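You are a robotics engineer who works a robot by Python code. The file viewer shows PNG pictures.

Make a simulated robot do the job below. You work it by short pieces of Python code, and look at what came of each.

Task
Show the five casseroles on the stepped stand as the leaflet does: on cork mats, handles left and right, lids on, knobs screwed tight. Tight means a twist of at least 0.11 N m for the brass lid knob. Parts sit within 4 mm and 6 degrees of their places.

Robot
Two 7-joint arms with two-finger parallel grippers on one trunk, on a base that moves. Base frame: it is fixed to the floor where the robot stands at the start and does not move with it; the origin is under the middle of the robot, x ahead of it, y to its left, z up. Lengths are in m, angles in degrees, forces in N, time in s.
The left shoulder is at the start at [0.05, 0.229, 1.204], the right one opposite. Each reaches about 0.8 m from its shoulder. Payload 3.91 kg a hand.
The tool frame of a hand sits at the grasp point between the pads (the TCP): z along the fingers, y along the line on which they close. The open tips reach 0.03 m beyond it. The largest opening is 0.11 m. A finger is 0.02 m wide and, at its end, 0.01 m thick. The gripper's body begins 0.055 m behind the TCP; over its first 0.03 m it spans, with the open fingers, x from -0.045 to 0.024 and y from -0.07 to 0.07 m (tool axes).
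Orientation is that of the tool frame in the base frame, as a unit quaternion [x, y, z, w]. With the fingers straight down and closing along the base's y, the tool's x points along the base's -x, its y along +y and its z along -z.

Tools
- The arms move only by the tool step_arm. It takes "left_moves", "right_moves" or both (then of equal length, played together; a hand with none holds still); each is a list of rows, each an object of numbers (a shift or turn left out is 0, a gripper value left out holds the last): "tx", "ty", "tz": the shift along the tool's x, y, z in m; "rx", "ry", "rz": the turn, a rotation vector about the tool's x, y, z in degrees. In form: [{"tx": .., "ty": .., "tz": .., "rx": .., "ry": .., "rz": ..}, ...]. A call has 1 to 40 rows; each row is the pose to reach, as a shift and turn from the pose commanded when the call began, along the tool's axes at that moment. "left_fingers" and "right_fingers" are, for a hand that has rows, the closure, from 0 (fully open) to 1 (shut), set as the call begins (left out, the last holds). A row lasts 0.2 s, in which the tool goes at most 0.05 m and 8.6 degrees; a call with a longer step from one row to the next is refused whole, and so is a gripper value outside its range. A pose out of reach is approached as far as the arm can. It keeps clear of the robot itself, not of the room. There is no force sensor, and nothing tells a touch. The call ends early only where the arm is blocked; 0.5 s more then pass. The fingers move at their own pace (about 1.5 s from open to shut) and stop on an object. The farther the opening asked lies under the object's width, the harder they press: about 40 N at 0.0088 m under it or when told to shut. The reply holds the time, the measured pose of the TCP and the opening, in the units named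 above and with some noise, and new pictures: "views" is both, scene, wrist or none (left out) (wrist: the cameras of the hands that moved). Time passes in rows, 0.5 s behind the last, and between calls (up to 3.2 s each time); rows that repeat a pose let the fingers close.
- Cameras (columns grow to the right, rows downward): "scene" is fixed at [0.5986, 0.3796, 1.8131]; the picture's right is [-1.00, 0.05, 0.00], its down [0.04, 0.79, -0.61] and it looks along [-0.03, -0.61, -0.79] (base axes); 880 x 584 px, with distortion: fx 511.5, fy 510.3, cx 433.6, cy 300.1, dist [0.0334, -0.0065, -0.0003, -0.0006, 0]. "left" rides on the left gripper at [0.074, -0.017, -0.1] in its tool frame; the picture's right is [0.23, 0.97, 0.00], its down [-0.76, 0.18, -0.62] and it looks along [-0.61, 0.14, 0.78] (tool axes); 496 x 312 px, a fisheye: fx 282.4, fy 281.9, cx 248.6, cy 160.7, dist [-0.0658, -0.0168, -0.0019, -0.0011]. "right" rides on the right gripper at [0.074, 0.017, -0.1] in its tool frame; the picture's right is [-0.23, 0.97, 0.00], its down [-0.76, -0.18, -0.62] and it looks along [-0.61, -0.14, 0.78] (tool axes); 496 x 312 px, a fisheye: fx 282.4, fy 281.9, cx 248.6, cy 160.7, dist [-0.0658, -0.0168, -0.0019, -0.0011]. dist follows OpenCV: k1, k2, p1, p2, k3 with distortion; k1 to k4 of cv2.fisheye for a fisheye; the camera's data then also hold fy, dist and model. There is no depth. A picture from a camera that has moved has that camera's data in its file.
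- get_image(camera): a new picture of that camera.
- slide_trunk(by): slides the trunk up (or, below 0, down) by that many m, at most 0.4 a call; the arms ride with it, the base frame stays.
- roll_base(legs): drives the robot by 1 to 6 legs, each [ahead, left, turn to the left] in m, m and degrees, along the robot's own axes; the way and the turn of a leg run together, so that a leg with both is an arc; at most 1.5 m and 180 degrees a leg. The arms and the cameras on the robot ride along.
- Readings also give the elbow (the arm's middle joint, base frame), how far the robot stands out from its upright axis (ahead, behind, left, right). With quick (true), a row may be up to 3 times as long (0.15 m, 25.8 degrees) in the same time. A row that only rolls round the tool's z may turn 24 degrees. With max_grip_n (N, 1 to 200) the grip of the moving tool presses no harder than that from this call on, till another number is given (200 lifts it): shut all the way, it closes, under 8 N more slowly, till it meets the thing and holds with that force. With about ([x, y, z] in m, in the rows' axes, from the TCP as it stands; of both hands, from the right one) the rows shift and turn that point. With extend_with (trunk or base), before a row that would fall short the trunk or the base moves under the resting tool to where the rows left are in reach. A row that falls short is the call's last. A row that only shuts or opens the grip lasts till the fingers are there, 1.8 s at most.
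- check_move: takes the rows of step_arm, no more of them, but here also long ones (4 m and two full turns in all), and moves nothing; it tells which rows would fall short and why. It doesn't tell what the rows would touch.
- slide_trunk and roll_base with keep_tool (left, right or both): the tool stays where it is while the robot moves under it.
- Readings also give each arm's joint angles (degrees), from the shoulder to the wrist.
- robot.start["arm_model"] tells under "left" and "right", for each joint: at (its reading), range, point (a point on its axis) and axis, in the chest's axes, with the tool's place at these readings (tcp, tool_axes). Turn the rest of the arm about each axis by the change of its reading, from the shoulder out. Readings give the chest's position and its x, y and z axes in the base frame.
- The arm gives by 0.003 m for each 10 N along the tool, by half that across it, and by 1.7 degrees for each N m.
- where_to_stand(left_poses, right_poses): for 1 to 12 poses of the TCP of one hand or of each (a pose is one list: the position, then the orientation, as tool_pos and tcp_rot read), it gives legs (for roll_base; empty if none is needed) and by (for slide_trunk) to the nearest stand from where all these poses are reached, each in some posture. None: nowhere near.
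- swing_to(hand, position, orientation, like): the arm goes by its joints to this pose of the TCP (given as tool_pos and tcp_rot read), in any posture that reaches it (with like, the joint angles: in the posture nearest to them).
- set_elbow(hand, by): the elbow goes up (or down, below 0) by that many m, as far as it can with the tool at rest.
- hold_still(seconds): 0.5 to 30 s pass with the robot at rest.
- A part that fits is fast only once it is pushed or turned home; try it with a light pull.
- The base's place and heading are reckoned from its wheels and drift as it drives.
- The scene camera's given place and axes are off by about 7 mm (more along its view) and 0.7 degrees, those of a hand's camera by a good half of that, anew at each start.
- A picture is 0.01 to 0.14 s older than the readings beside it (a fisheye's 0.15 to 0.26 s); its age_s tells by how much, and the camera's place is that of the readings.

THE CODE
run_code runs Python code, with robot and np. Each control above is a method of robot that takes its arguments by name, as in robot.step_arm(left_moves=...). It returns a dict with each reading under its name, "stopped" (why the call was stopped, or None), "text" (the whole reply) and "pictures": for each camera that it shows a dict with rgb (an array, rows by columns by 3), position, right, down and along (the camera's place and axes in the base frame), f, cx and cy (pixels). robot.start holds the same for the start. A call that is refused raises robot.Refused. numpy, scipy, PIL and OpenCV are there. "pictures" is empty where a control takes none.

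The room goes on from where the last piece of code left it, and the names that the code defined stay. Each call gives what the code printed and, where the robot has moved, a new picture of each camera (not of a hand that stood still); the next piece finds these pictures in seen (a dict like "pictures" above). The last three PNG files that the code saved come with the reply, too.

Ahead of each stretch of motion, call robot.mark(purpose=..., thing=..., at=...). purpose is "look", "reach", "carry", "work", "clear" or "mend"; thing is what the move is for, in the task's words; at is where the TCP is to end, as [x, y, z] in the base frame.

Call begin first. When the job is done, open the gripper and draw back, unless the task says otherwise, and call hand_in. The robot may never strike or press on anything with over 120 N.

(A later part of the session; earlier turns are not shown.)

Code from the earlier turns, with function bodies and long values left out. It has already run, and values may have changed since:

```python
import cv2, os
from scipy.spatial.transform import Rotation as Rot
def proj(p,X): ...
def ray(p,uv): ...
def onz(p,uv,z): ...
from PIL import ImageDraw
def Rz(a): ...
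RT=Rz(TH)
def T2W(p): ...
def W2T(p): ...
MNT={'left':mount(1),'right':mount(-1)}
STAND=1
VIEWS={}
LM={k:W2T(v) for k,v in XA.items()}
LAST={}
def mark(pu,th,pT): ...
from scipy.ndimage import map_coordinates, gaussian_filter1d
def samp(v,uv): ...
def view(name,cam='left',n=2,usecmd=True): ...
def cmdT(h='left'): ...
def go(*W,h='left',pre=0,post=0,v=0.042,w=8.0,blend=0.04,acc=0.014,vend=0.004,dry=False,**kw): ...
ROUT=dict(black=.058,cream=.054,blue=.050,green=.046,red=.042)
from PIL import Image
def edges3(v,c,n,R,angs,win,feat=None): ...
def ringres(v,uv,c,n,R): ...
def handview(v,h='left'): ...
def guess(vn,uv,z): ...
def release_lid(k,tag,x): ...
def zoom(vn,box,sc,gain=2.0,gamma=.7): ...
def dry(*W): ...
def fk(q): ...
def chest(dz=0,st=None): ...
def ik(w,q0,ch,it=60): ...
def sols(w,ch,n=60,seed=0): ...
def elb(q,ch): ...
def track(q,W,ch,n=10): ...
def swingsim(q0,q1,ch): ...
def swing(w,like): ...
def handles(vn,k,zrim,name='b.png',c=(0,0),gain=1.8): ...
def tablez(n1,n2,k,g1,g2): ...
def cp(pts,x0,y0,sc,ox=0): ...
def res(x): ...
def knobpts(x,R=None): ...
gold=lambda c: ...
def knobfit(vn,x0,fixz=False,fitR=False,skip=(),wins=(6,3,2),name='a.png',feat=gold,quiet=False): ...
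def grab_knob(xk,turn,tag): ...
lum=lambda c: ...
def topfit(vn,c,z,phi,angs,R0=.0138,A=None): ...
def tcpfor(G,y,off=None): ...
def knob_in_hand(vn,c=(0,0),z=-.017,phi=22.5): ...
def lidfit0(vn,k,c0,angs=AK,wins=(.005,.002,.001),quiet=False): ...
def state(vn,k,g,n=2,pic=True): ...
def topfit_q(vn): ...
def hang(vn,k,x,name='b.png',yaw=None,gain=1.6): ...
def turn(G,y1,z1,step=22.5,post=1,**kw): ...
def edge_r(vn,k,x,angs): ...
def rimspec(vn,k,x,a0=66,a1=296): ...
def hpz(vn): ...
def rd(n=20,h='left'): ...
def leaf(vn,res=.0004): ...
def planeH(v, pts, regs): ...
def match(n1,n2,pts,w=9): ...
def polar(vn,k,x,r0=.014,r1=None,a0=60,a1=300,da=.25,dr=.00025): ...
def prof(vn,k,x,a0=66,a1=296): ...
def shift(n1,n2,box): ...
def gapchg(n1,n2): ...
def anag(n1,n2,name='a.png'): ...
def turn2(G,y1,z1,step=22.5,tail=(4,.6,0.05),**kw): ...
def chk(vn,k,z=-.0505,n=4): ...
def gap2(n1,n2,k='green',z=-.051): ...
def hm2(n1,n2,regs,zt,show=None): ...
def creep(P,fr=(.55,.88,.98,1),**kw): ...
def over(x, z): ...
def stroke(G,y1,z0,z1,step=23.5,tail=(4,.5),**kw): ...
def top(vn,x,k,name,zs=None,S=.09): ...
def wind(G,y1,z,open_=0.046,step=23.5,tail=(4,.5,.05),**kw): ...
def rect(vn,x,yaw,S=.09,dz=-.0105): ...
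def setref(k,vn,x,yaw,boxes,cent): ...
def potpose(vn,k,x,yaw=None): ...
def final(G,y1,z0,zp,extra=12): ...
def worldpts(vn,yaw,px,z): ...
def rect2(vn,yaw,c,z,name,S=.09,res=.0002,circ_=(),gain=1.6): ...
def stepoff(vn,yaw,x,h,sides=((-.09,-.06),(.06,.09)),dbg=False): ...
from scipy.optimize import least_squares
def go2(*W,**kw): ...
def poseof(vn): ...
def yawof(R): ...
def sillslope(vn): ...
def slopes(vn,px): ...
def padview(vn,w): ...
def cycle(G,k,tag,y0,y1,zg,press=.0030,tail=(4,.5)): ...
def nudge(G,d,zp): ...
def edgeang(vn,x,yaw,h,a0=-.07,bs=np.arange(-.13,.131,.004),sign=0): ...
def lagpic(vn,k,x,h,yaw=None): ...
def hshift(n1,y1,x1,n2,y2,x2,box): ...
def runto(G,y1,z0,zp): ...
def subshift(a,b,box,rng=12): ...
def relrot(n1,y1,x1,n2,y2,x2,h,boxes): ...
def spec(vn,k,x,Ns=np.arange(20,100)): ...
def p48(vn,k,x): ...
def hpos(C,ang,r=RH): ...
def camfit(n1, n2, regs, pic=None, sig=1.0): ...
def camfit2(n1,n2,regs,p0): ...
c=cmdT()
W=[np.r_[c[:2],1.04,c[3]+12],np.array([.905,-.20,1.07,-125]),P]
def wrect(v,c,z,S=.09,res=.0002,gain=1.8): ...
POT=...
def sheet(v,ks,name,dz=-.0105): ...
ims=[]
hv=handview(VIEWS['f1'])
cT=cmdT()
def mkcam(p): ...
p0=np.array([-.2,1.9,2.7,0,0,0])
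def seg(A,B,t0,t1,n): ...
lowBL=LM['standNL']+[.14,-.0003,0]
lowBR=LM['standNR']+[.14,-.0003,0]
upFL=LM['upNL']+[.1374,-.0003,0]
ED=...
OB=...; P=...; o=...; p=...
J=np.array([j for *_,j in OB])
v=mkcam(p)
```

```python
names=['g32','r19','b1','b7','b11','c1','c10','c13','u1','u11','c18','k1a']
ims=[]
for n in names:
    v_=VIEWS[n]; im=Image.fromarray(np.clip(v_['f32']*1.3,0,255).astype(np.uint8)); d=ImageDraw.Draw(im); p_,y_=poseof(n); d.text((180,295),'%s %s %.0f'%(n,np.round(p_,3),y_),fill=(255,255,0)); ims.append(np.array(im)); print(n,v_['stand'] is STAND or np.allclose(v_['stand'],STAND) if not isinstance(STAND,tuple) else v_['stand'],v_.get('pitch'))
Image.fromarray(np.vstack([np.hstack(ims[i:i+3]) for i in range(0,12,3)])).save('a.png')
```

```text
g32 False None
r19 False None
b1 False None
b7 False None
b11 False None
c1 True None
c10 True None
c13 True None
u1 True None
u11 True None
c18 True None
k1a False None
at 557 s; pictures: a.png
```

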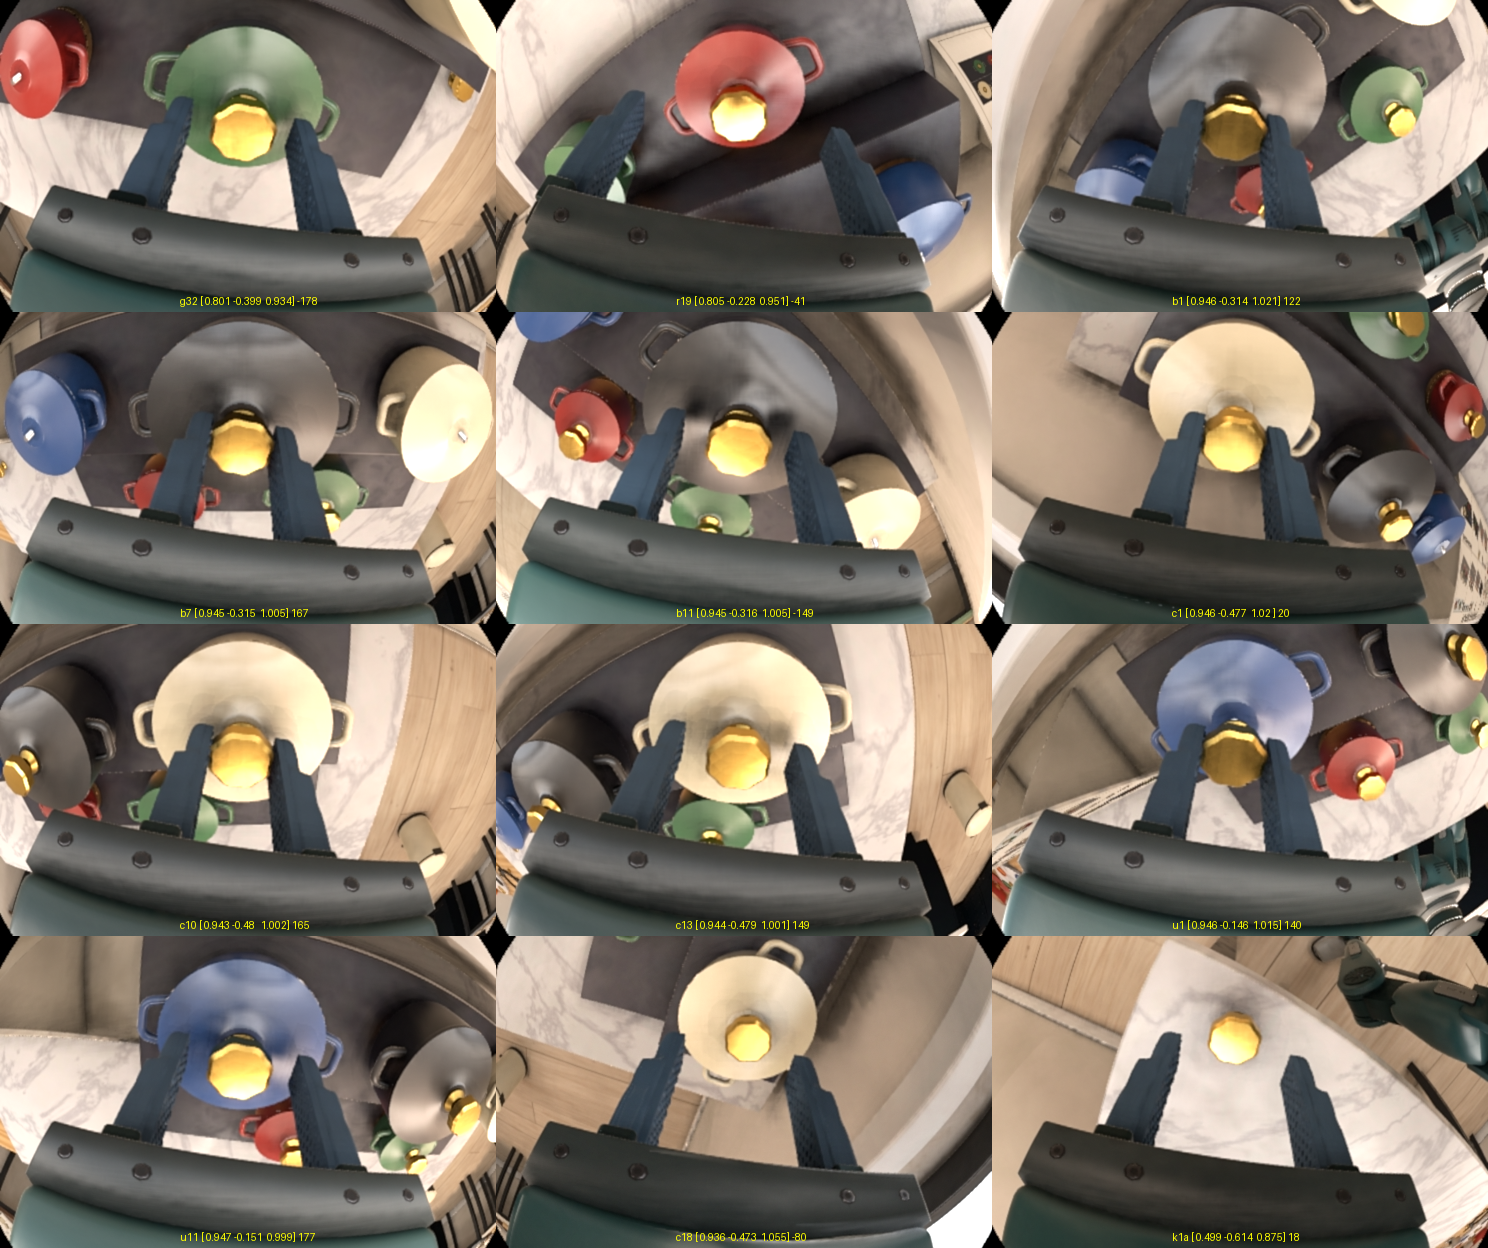

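```python
Wd=.2487; B0=-.3148; A0=.7370; A1=.8780; A2=1.0155; ZL=.8263; ZU=.8861; SK=.0020
def SP(a,b,z): return np.array([a+SK*b,B0+b,z])
EDG={'LF':(SP(A0,Wd,ZL),SP(A0,-Wd,ZL),[1,0,0]),'UF':(SP(A1,Wd,ZU),SP(A1,-Wd,ZU),[1,0,0]),'UB':(SP(A2,Wd,ZU),SP(A2,-Wd,ZU),[1,0,0]),
     'LL':(SP(A0,Wd,ZL),SP(A1,Wd,ZL),[0,1,0]),'LR':(SP(A0,-Wd,ZL),SP(A1,-Wd,ZL),[0,1,0]),'UL':(SP(A1,Wd,ZU),SP(A2,Wd,ZU),[0,1,0]),'UR':(SP(A1,-Wd,ZU),SP(A2,-Wd,ZU),[0,1,0])}
NOM={'red':SP(.8066,.08535,0),'green':SP(.8066,-.08535,0),'black':SP(.9468,0,0),'blue':SP(.9468,.1655,0),'cream':SP(.9468,-.1655,0)}
def camT(vn,p):
    hv=handview(VIEWS[vn]); pos,yw=poseof(vn); v=dict(hv); R=Rot.from_rotvec(np.radians(p[3:6])).as_matrix()@Rz(np.radians(yw)); M=RT@R@RT.T
    v['position']=M@hv['position']+T2W(pos+p[:3]*.001)
    for k in ('right','down','along'): v[k]=M@hv[k]
    v['f32']=VIEWS[vn]['f32']; return v
def standfit(vn,use,lids,tw=8.):
    p=np.zeros(6); X={k:np.r_[NOM[k][:2],POT[k][1]] for k in lids}
    for win in (.006,.003,.0015):
        v=camT(vn,p); OB=[]
        for e,t0,t1 in use:
            A,B_,n=EDG[e]; n=np.array(n,float); L=np.linalg.norm(B_-A)
            for t in np.arange(t0,t1,.005/L):
                P=A+(B_-A)*t; dr=np.linspace(-win-.003,win+.003,161); uv=proj(v,T2W(P+np.outer(dr,n))); col=samp(v,uv)
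                if np.isnan(col).any(): continue
                px=np.linalg.norm(uv[-1]-uv[0])/160; g=abs(gaussian_filter1d(col.mean(1),max(.7/px,1),order=1,mode='nearest')); g=np.where(abs(dr)<=win,g,0); i=np.argmax(g); OB.append((uv[i],P,n,e))
        UV={k:edges3(v,X[k],[0,0,1],ROUT[k]+.0005,lids[k],min(win,.005)) for k in lids}
        U=np.array([o[0] for o in OB]); PP=np.array([o[1] for o in OB]); NN=np.array([o[2] for o in OB])
        def f(y):
            v=camT(vn,y[:6]); d=W2T(ray(v,U)); c=W2T(v['position']); Q=c+d*((PP[:,2]-c[2])/d[:,2])[:,None]; r=[((Q-PP)*NN).sum(1)*1000]
            for i,k in enumerate(lids): r.append(ringres(v,UV[k],np.r_[y[6+2*i:8+2*i]*.001+NOM[k][:2],POT[k][1]],[0,0,1],ROUT[k]+.0005)*1000*.7)
            return np.r_[np.concatenate(r),y[:6]*np.array([.05,.05,.3,tw,tw,.2])]
        y0_=np.r_[p,np.concatenate([(X[k][:2]-NOM[k][:2])*1000 for k in lids])]
        o=least_squares(f,y0_,loss='soft_l1',f_scale=.3); p=o.x[:6]
        for i,k in enumerate(lids): X[k][:2]=NOM[k][:2]+o.x[6+2*i:8+2*i]*.001
    E=np.array([o_[3] for o_ in OB]); print(vn,'cam',np.round(p,2),{e:round(float(np.median(o.fun[:len(OB)][E==e])),1) for e in dict.fromkeys(E)},{k:np.round((X[k][:2]-NOM[k][:2])*1000,1) for k in lids})
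    im=Image.fromarray(np.clip(v['f32']*1.3,0,255).astype(np.uint8)).resize((744,468),Image.BICUBIC); d=ImageDraw.Draw(im)
    for u in np.vstack([U]+list(UV.values()))*1.5+.25: d.ellipse([u[0]-1,u[1]-1,u[0]+1,u[1]+1],fill=(0,255,0))
    return camT(vn,p),np.array(im)
ALL=range(0,360,5); R_={}
R_['f1']=standfit('f1',[('UF',.02,.98),('LF',.01,.26),('LL',.05,.75),('LR',.45,.92),('UR',.04,.42),('UL',.04,.35)],{'red':ALL,'green':range(-100,101,5),'black':ALL})
R_['r19']=standfit('r19',[('LF',.3,.8),('LL',.2,.7),('UF',.02,.3),('UL',.04,.3)],{'red':ALL})
R_['g32']=standfit('g32',[('LF',.35,.55),('LF',.88,.99),('LR',.05,.9)],{'green':range(-85,86,5)})
R_['b1']=standfit('b1',[('LF',.8,.98),('LR',.05,.6)],{'green':ALL,'black':range(60,200,5)})
R_['u1']=standfit('u1',[('LF',.25,.5),('LL',.03,.3),('UL',.65,.98),('UB',.01,.2)],{'red':ALL,'blue':range(-130,60,5)})
R_['b11']=standfit('b11',[('LF',.02,.4),('LL',.03,.6)],{'red':ALL})
ims=[R_[k][1] for k in R_]; Image.fromarray(np.vstack([np.hstack(ims[i:i+2]) for i in range(0,6,2)])).save('a.png')
```

```text
f1 cam [ 0.17 -0.17 -1.97 -0.   -0.29 -0.05] {np.str_('UF'): 0.0, np.str_('LF'): -0.0, np.str_('LL'): 0.0, np.str_('LR'): 0.1, np.str_('UR'): -0.2, np.str_('UL'): -0.1} {'red': array([-0.6,  1.1]), 'green': array([1.2, 1.8]), 'black': array([-1.1, -1.3])}
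r19 cam [-0.22 -0.42 -1.04 -0.38 -0.01 -0.14] {np.str_('LF'): 0.0, np.str_('LL'): 0.1, np.str_('UF'): 0.1, np.str_('UL'): -0.1} {'red': array([-1. ,  0.7])}
g32 cam [ 3.47  2.12 -1.42 -0.02  0.04 -0.09] {np.str_('LF'): 0.0, np.str_('LR'): 0.0} {'green': array([0.1, 2.6])}
b1 cam [1.9  1.59 1.36 0.02 0.   0.02] {np.str_('LF'): 0.0, np.str_('LR'): -0.0} {'green': array([0.8, 3.1]), 'black': array([-0.3,  2.3])}
u1 cam [ 1.14 -1.35  0.05  0.01  0.12 -0.35] {np.str_('LF'): -0.2, np.str_('LL'): -0.1, np.str_('UL'): 0.0, np.str_('UB'): 0.1} {'red': array([-0.4,  1.5]), 'blue': array([0.5, 1. ])}
b11 cam [-0.71 -1.8   1.54 -0.04 -0.   -0.94] {np.str_('LF'): -0.1, np.str_('LL'): 0.0} {'red': array([-2.4,  0.3])}
at 557 s; pictures: a.png
```

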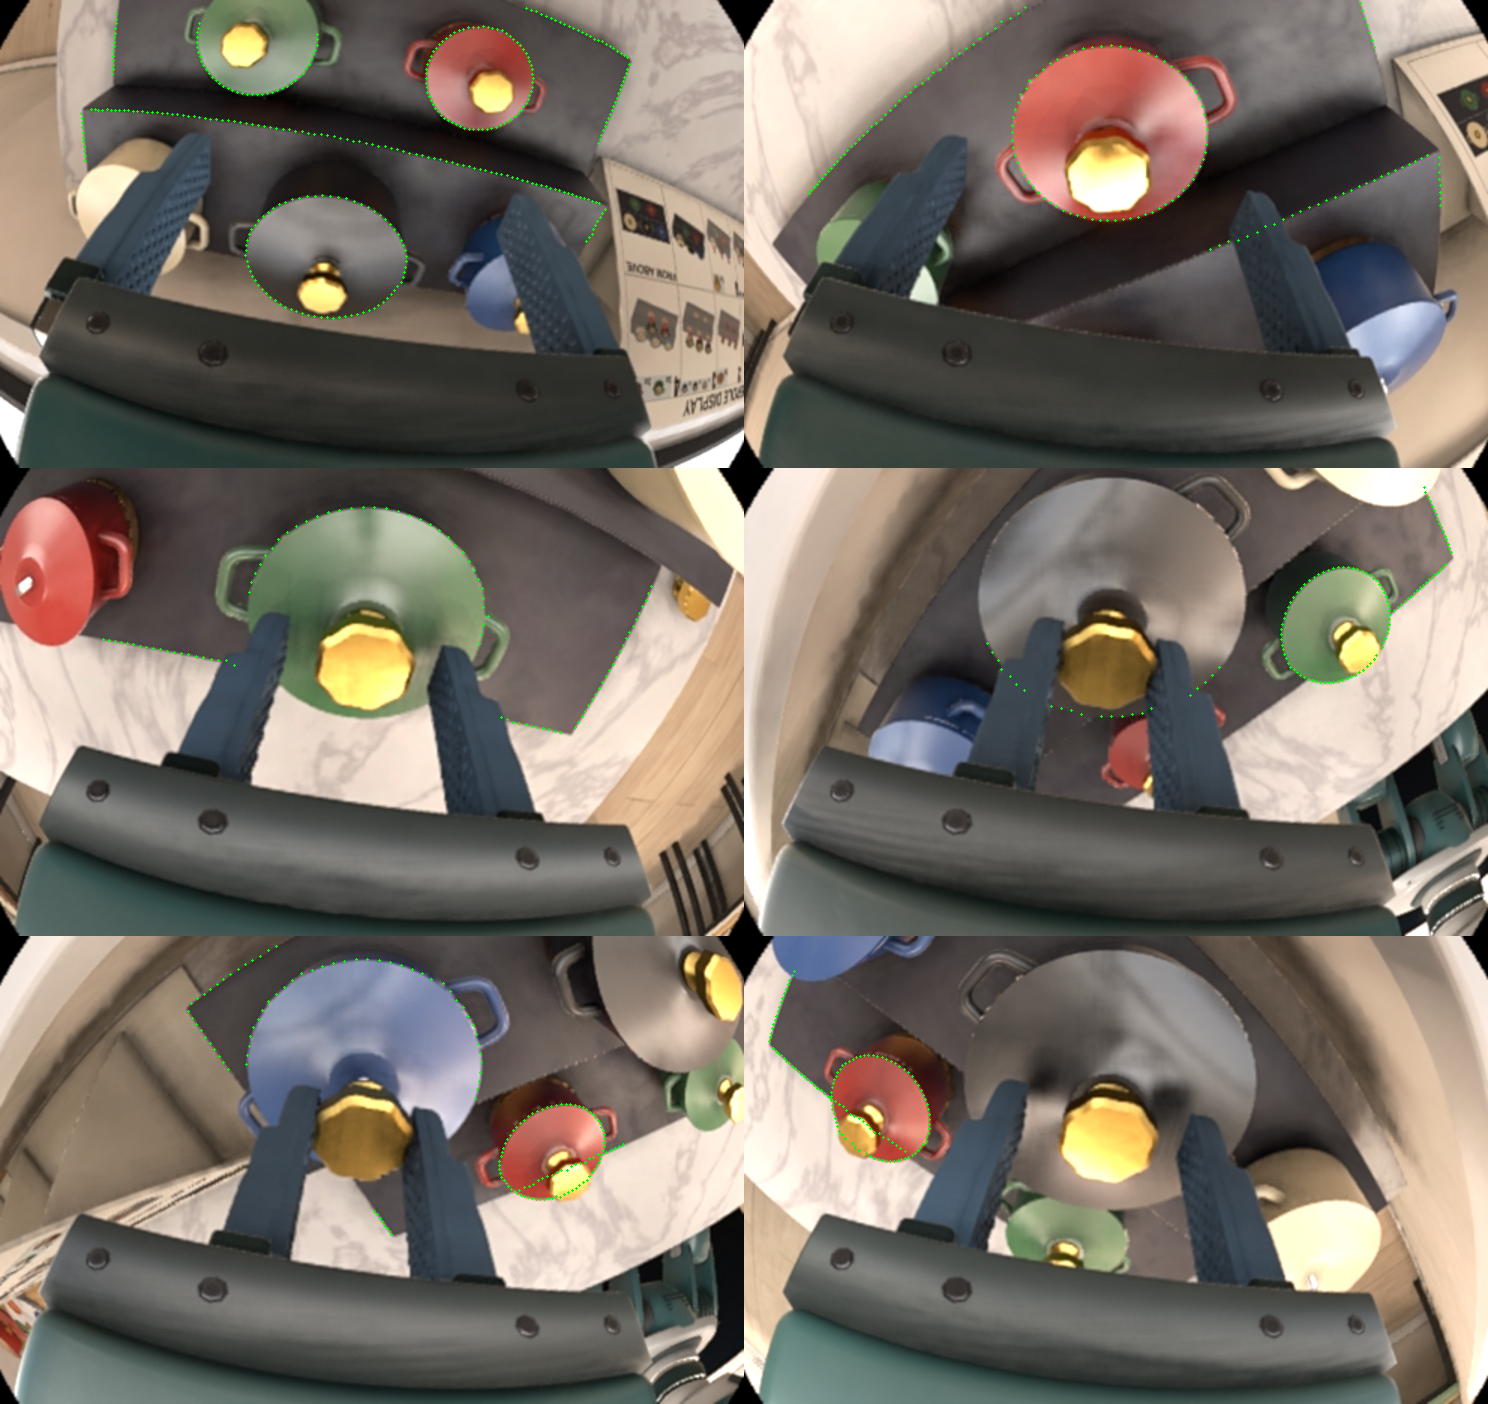

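```python
print(LAST['r']['right_gripper_width'])
P=np.array([.69,-.10,1.05,0]); pth=go(P,dry=True)
q=np.array(LAST['r']['left_joint angles']); print(track(q,[np.r_[cmdT(),0],np.r_[P,0]],chest()))
```

```text
0.1098
9 every row is in reach
[ 79.7317 118.8508 -71.163  124.6495  99.6808 -95.2173  35.7218]
at 557 s; pictures: scene
```

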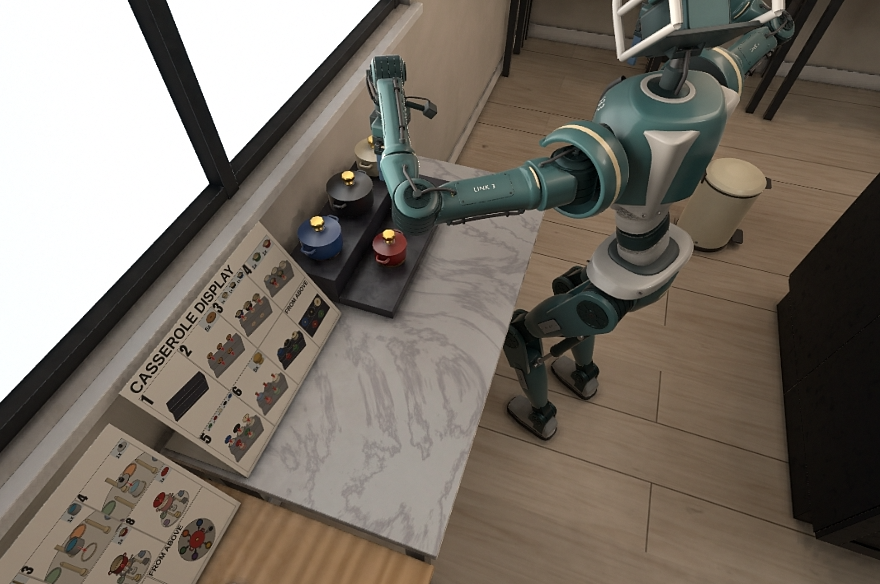

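```python
P=np.array([.68,-.20,1.06,0]); mark('clear','casserole display',P); go(P)
view('sG','scene',n=8)
a=np.clip(VIEWS['sG']['f32']*1.25,0,255).astype(np.uint8)
Image.fromarray(a[110:350,230:490]).resize((1170,1080),Image.BICUBIC).save('a.png')
b=np.clip(VIEWS['S0']['f32'],0,255).astype(np.uint8); Image.fromarray(np.vstack([b,np.clip(VIEWS['sG']['f32'],0,255).astype(np.uint8)])).save('b.png')
```

```text
t 558.3 stop None | meas [ 0.6804 -0.1979  1.0616] yaw -0.04 tilt [0.09 0.14] | cmd [ 0.68 -0.2   1.06  0.  ] | d(mm) [0.4 2.1 1.6] | w 0.11 
   q [78.0, 104.6, -63.2, 133.3, 102.7, -99.1, 59.0] elbow [0.5116 0.0449 1.2009] chest z 1.1792
at 558 s; pictures: scene, left, a.png, b.png
```

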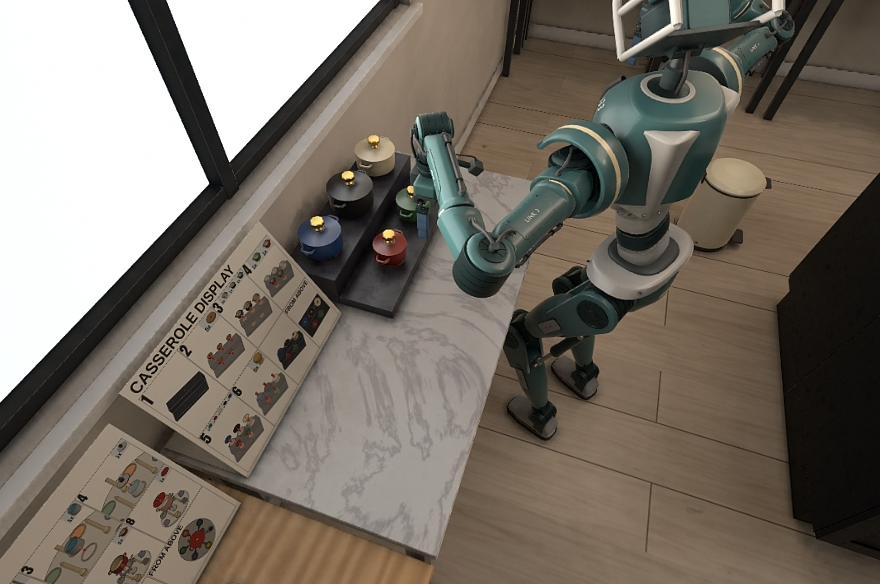

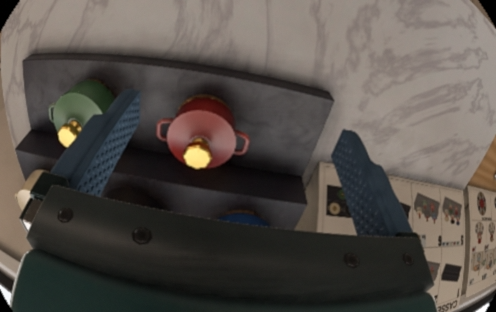

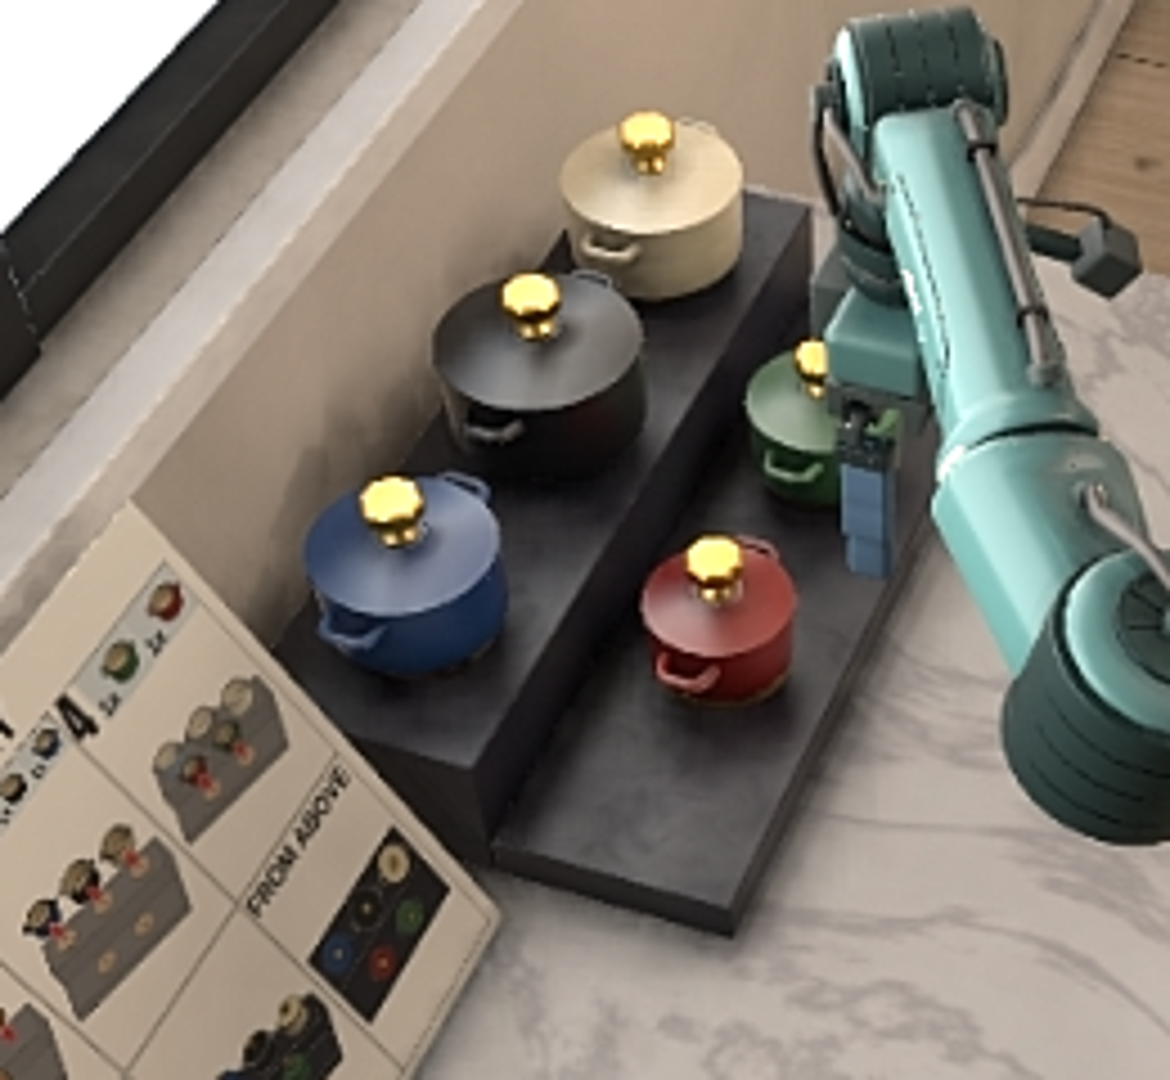

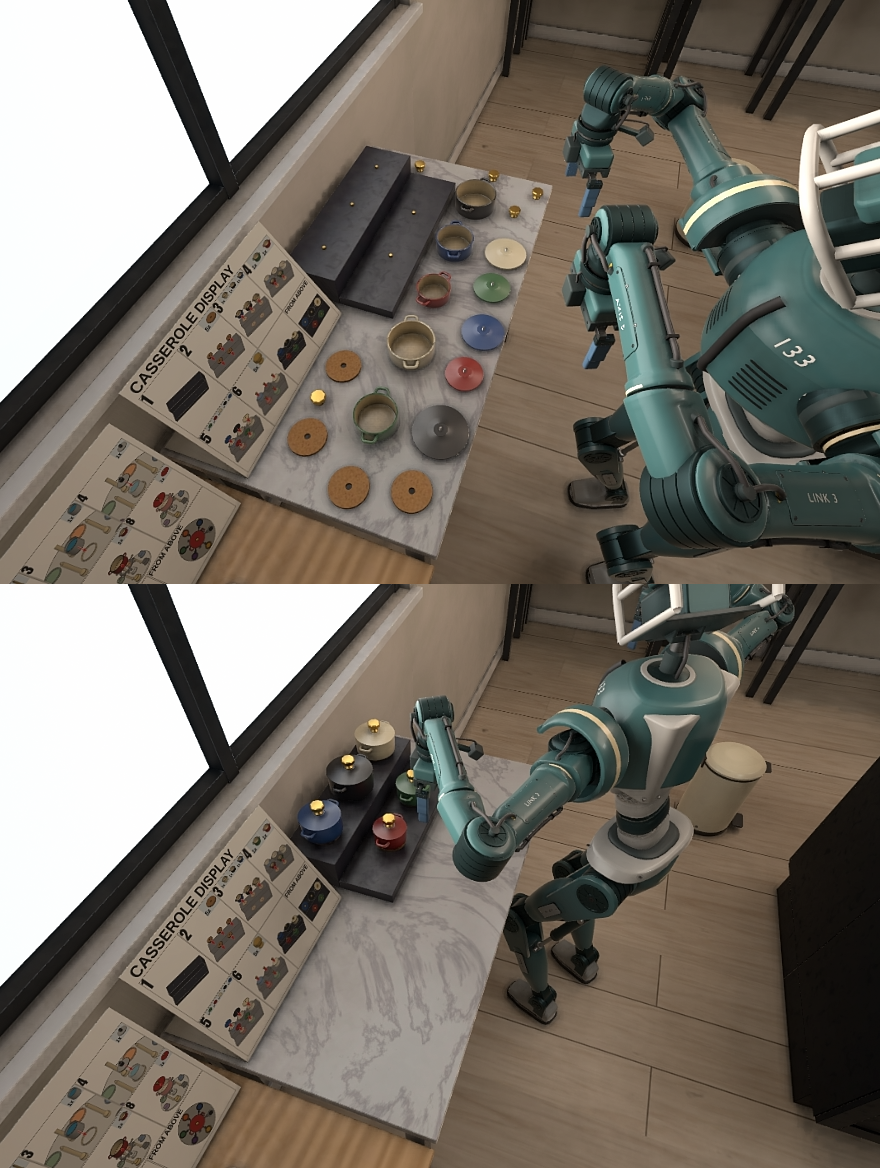

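```python
t_,Rm=MNT['left']
for vn in ['g%d'%i for i in range(24,33)]+['r%d'%i for i in range(1,20)]:
    v=VIEWS[vn]; Rc=np.array([v['right'],v['down'],v['along']]).T@Rm.T; pc=v['position']-Rc@t_; pr,Rr=v['read']
    dy=np.degrees(Rot.from_matrix(Rr@Rc.T).as_rotvec()[2]); p_,y_=poseof(vn)
    print(vn,np.round(p_,4),'yaw %.1f'%y_,'dz %.1f'%((pr-pc)[2]*1000),'dyaw %.2f'%dy)
ims=[]
for n in ['r%d'%i for i in range(5,17)]:
    im=Image.fromarray(np.clip(VIEWS[n]['f32']*1.3,0,255).astype(np.uint8)); d=ImageDraw.Draw(im); d.text((220,295),n,fill=(255,255,0)); ims.append(np.array(im))
Image.fromarray(np.vstack([np.hstack(ims[i:i+3]) for i in range(0,12,3)])).save('a.png')
```

```text
g24 [ 0.8036 -0.3978  0.9344] yaw 124.0 dz 3.1 dyaw 0.02
g25 [ 0.8035 -0.398   0.9345] yaw 123.9 dz 0.3 dyaw -0.08
g26 [ 0.8037 -0.3969  0.9337] yaw 79.1 dz -0.5 dyaw 0.11
g27 [ 0.8056 -0.3977  0.9335] yaw 33.9 dz 3.0 dyaw -0.13
g28 [ 0.8059 -0.3994  0.9326] yaw -11.1 dz 2.1 dyaw -0.09
g29 [ 0.8045 -0.3989  0.9331] yaw -75.2 dz 2.8 dyaw -0.22
g30 [ 0.8033 -0.3991  0.9336] yaw -170.0 dz 3.5 dyaw 0.02
g31 [ 0.8043 -0.3986  0.9331] yaw -177.6 dz 6.3 dyaw 0.40
g32 [ 0.8014 -0.399   0.9341] yaw -178.1 dz 0.8 dyaw -0.09
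r1 [ 0.807  -0.2311  0.9502] yaw 99.9 dz -0.8 dyaw -0.09
r2 [ 0.8035 -0.2308  0.944 ] yaw 99.8 dz -0.8 dyaw -0.17
r3 [ 0.8059 -0.2291  0.934 ] yaw 99.9 dz 2.2 dyaw -0.14
r4 [ 0.803  -0.2294  0.9323] yaw 145.1 dz 1.9 dyaw 0.13
r5 [ 0.8029 -0.2299  0.9332] yaw 100.1 dz -0.0 dyaw 0.10
r6 [ 0.8033 -0.2285  0.9342] yaw 100.1 dz 1.0 dyaw 0.07
r7 [ 0.8    -0.2293  0.9331] yaw 145.3 dz 3.8 dyaw 0.29
r8 [ 0.8027 -0.2286  0.9322] yaw 100.3 dz -0.0 dyaw 0.30
r9 [ 0.8022 -0.2274  0.9313] yaw 100.0 dz -0.0 dyaw -0.04
r10 [ 0.8037 -0.2279  0.9321] yaw 100.1 dz 1.7 dyaw 0.11
r11 [ 0.8036 -0.2285  0.9305] yaw -141.3 dz 6.7 dyaw 0.70
r12 [ 0.8012 -0.2296  0.9236] yaw -160.1 dz 1.6 dyaw -0.13
r13 [ 0.8026 -0.2296  0.8993] yaw -160.2 dz 2.3 dyaw -0.20
r14 [ 0.8037 -0.2285  0.898 ] yaw -102.0 dz 0.6 dyaw 0.19
r15 [ 0.8052 -0.2288  0.8972] yaw -44.8 dz 0.4 dyaw 0.16
r16 [ 0.8052 -0.2279  0.898 ] yaw -39.5 dz 1.2 dyaw -0.19
r17 [ 0.8039 -0.2297  0.8988] yaw -39.4 dz 2.0 dyaw -0.05
r18 [ 0.8059 -0.2287  0.8979] yaw -39.4 dz 0.2 dyaw 0.20
r19 [ 0.8049 -0.2282  0.9507] yaw -40.9 dz 0.7 dyaw 0.08
at 558 s; pictures: a.png
```

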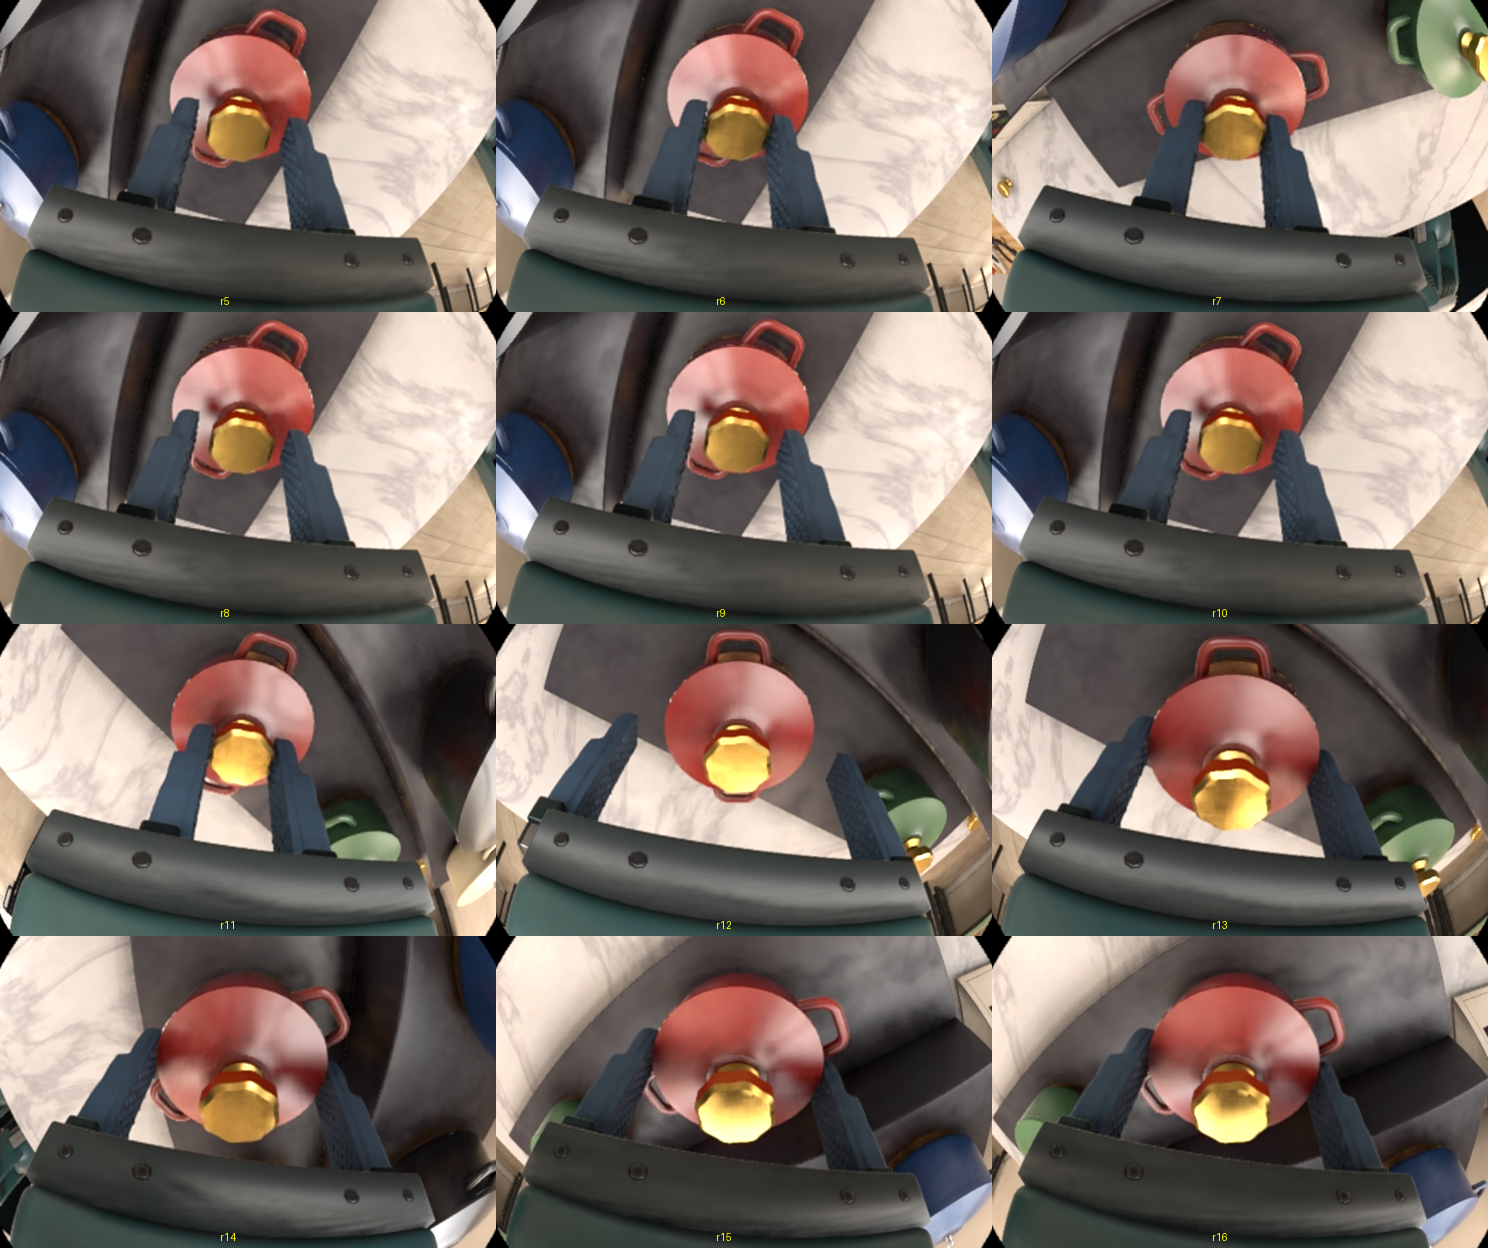

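Request:
hand_in()

```text
Handed in.
```

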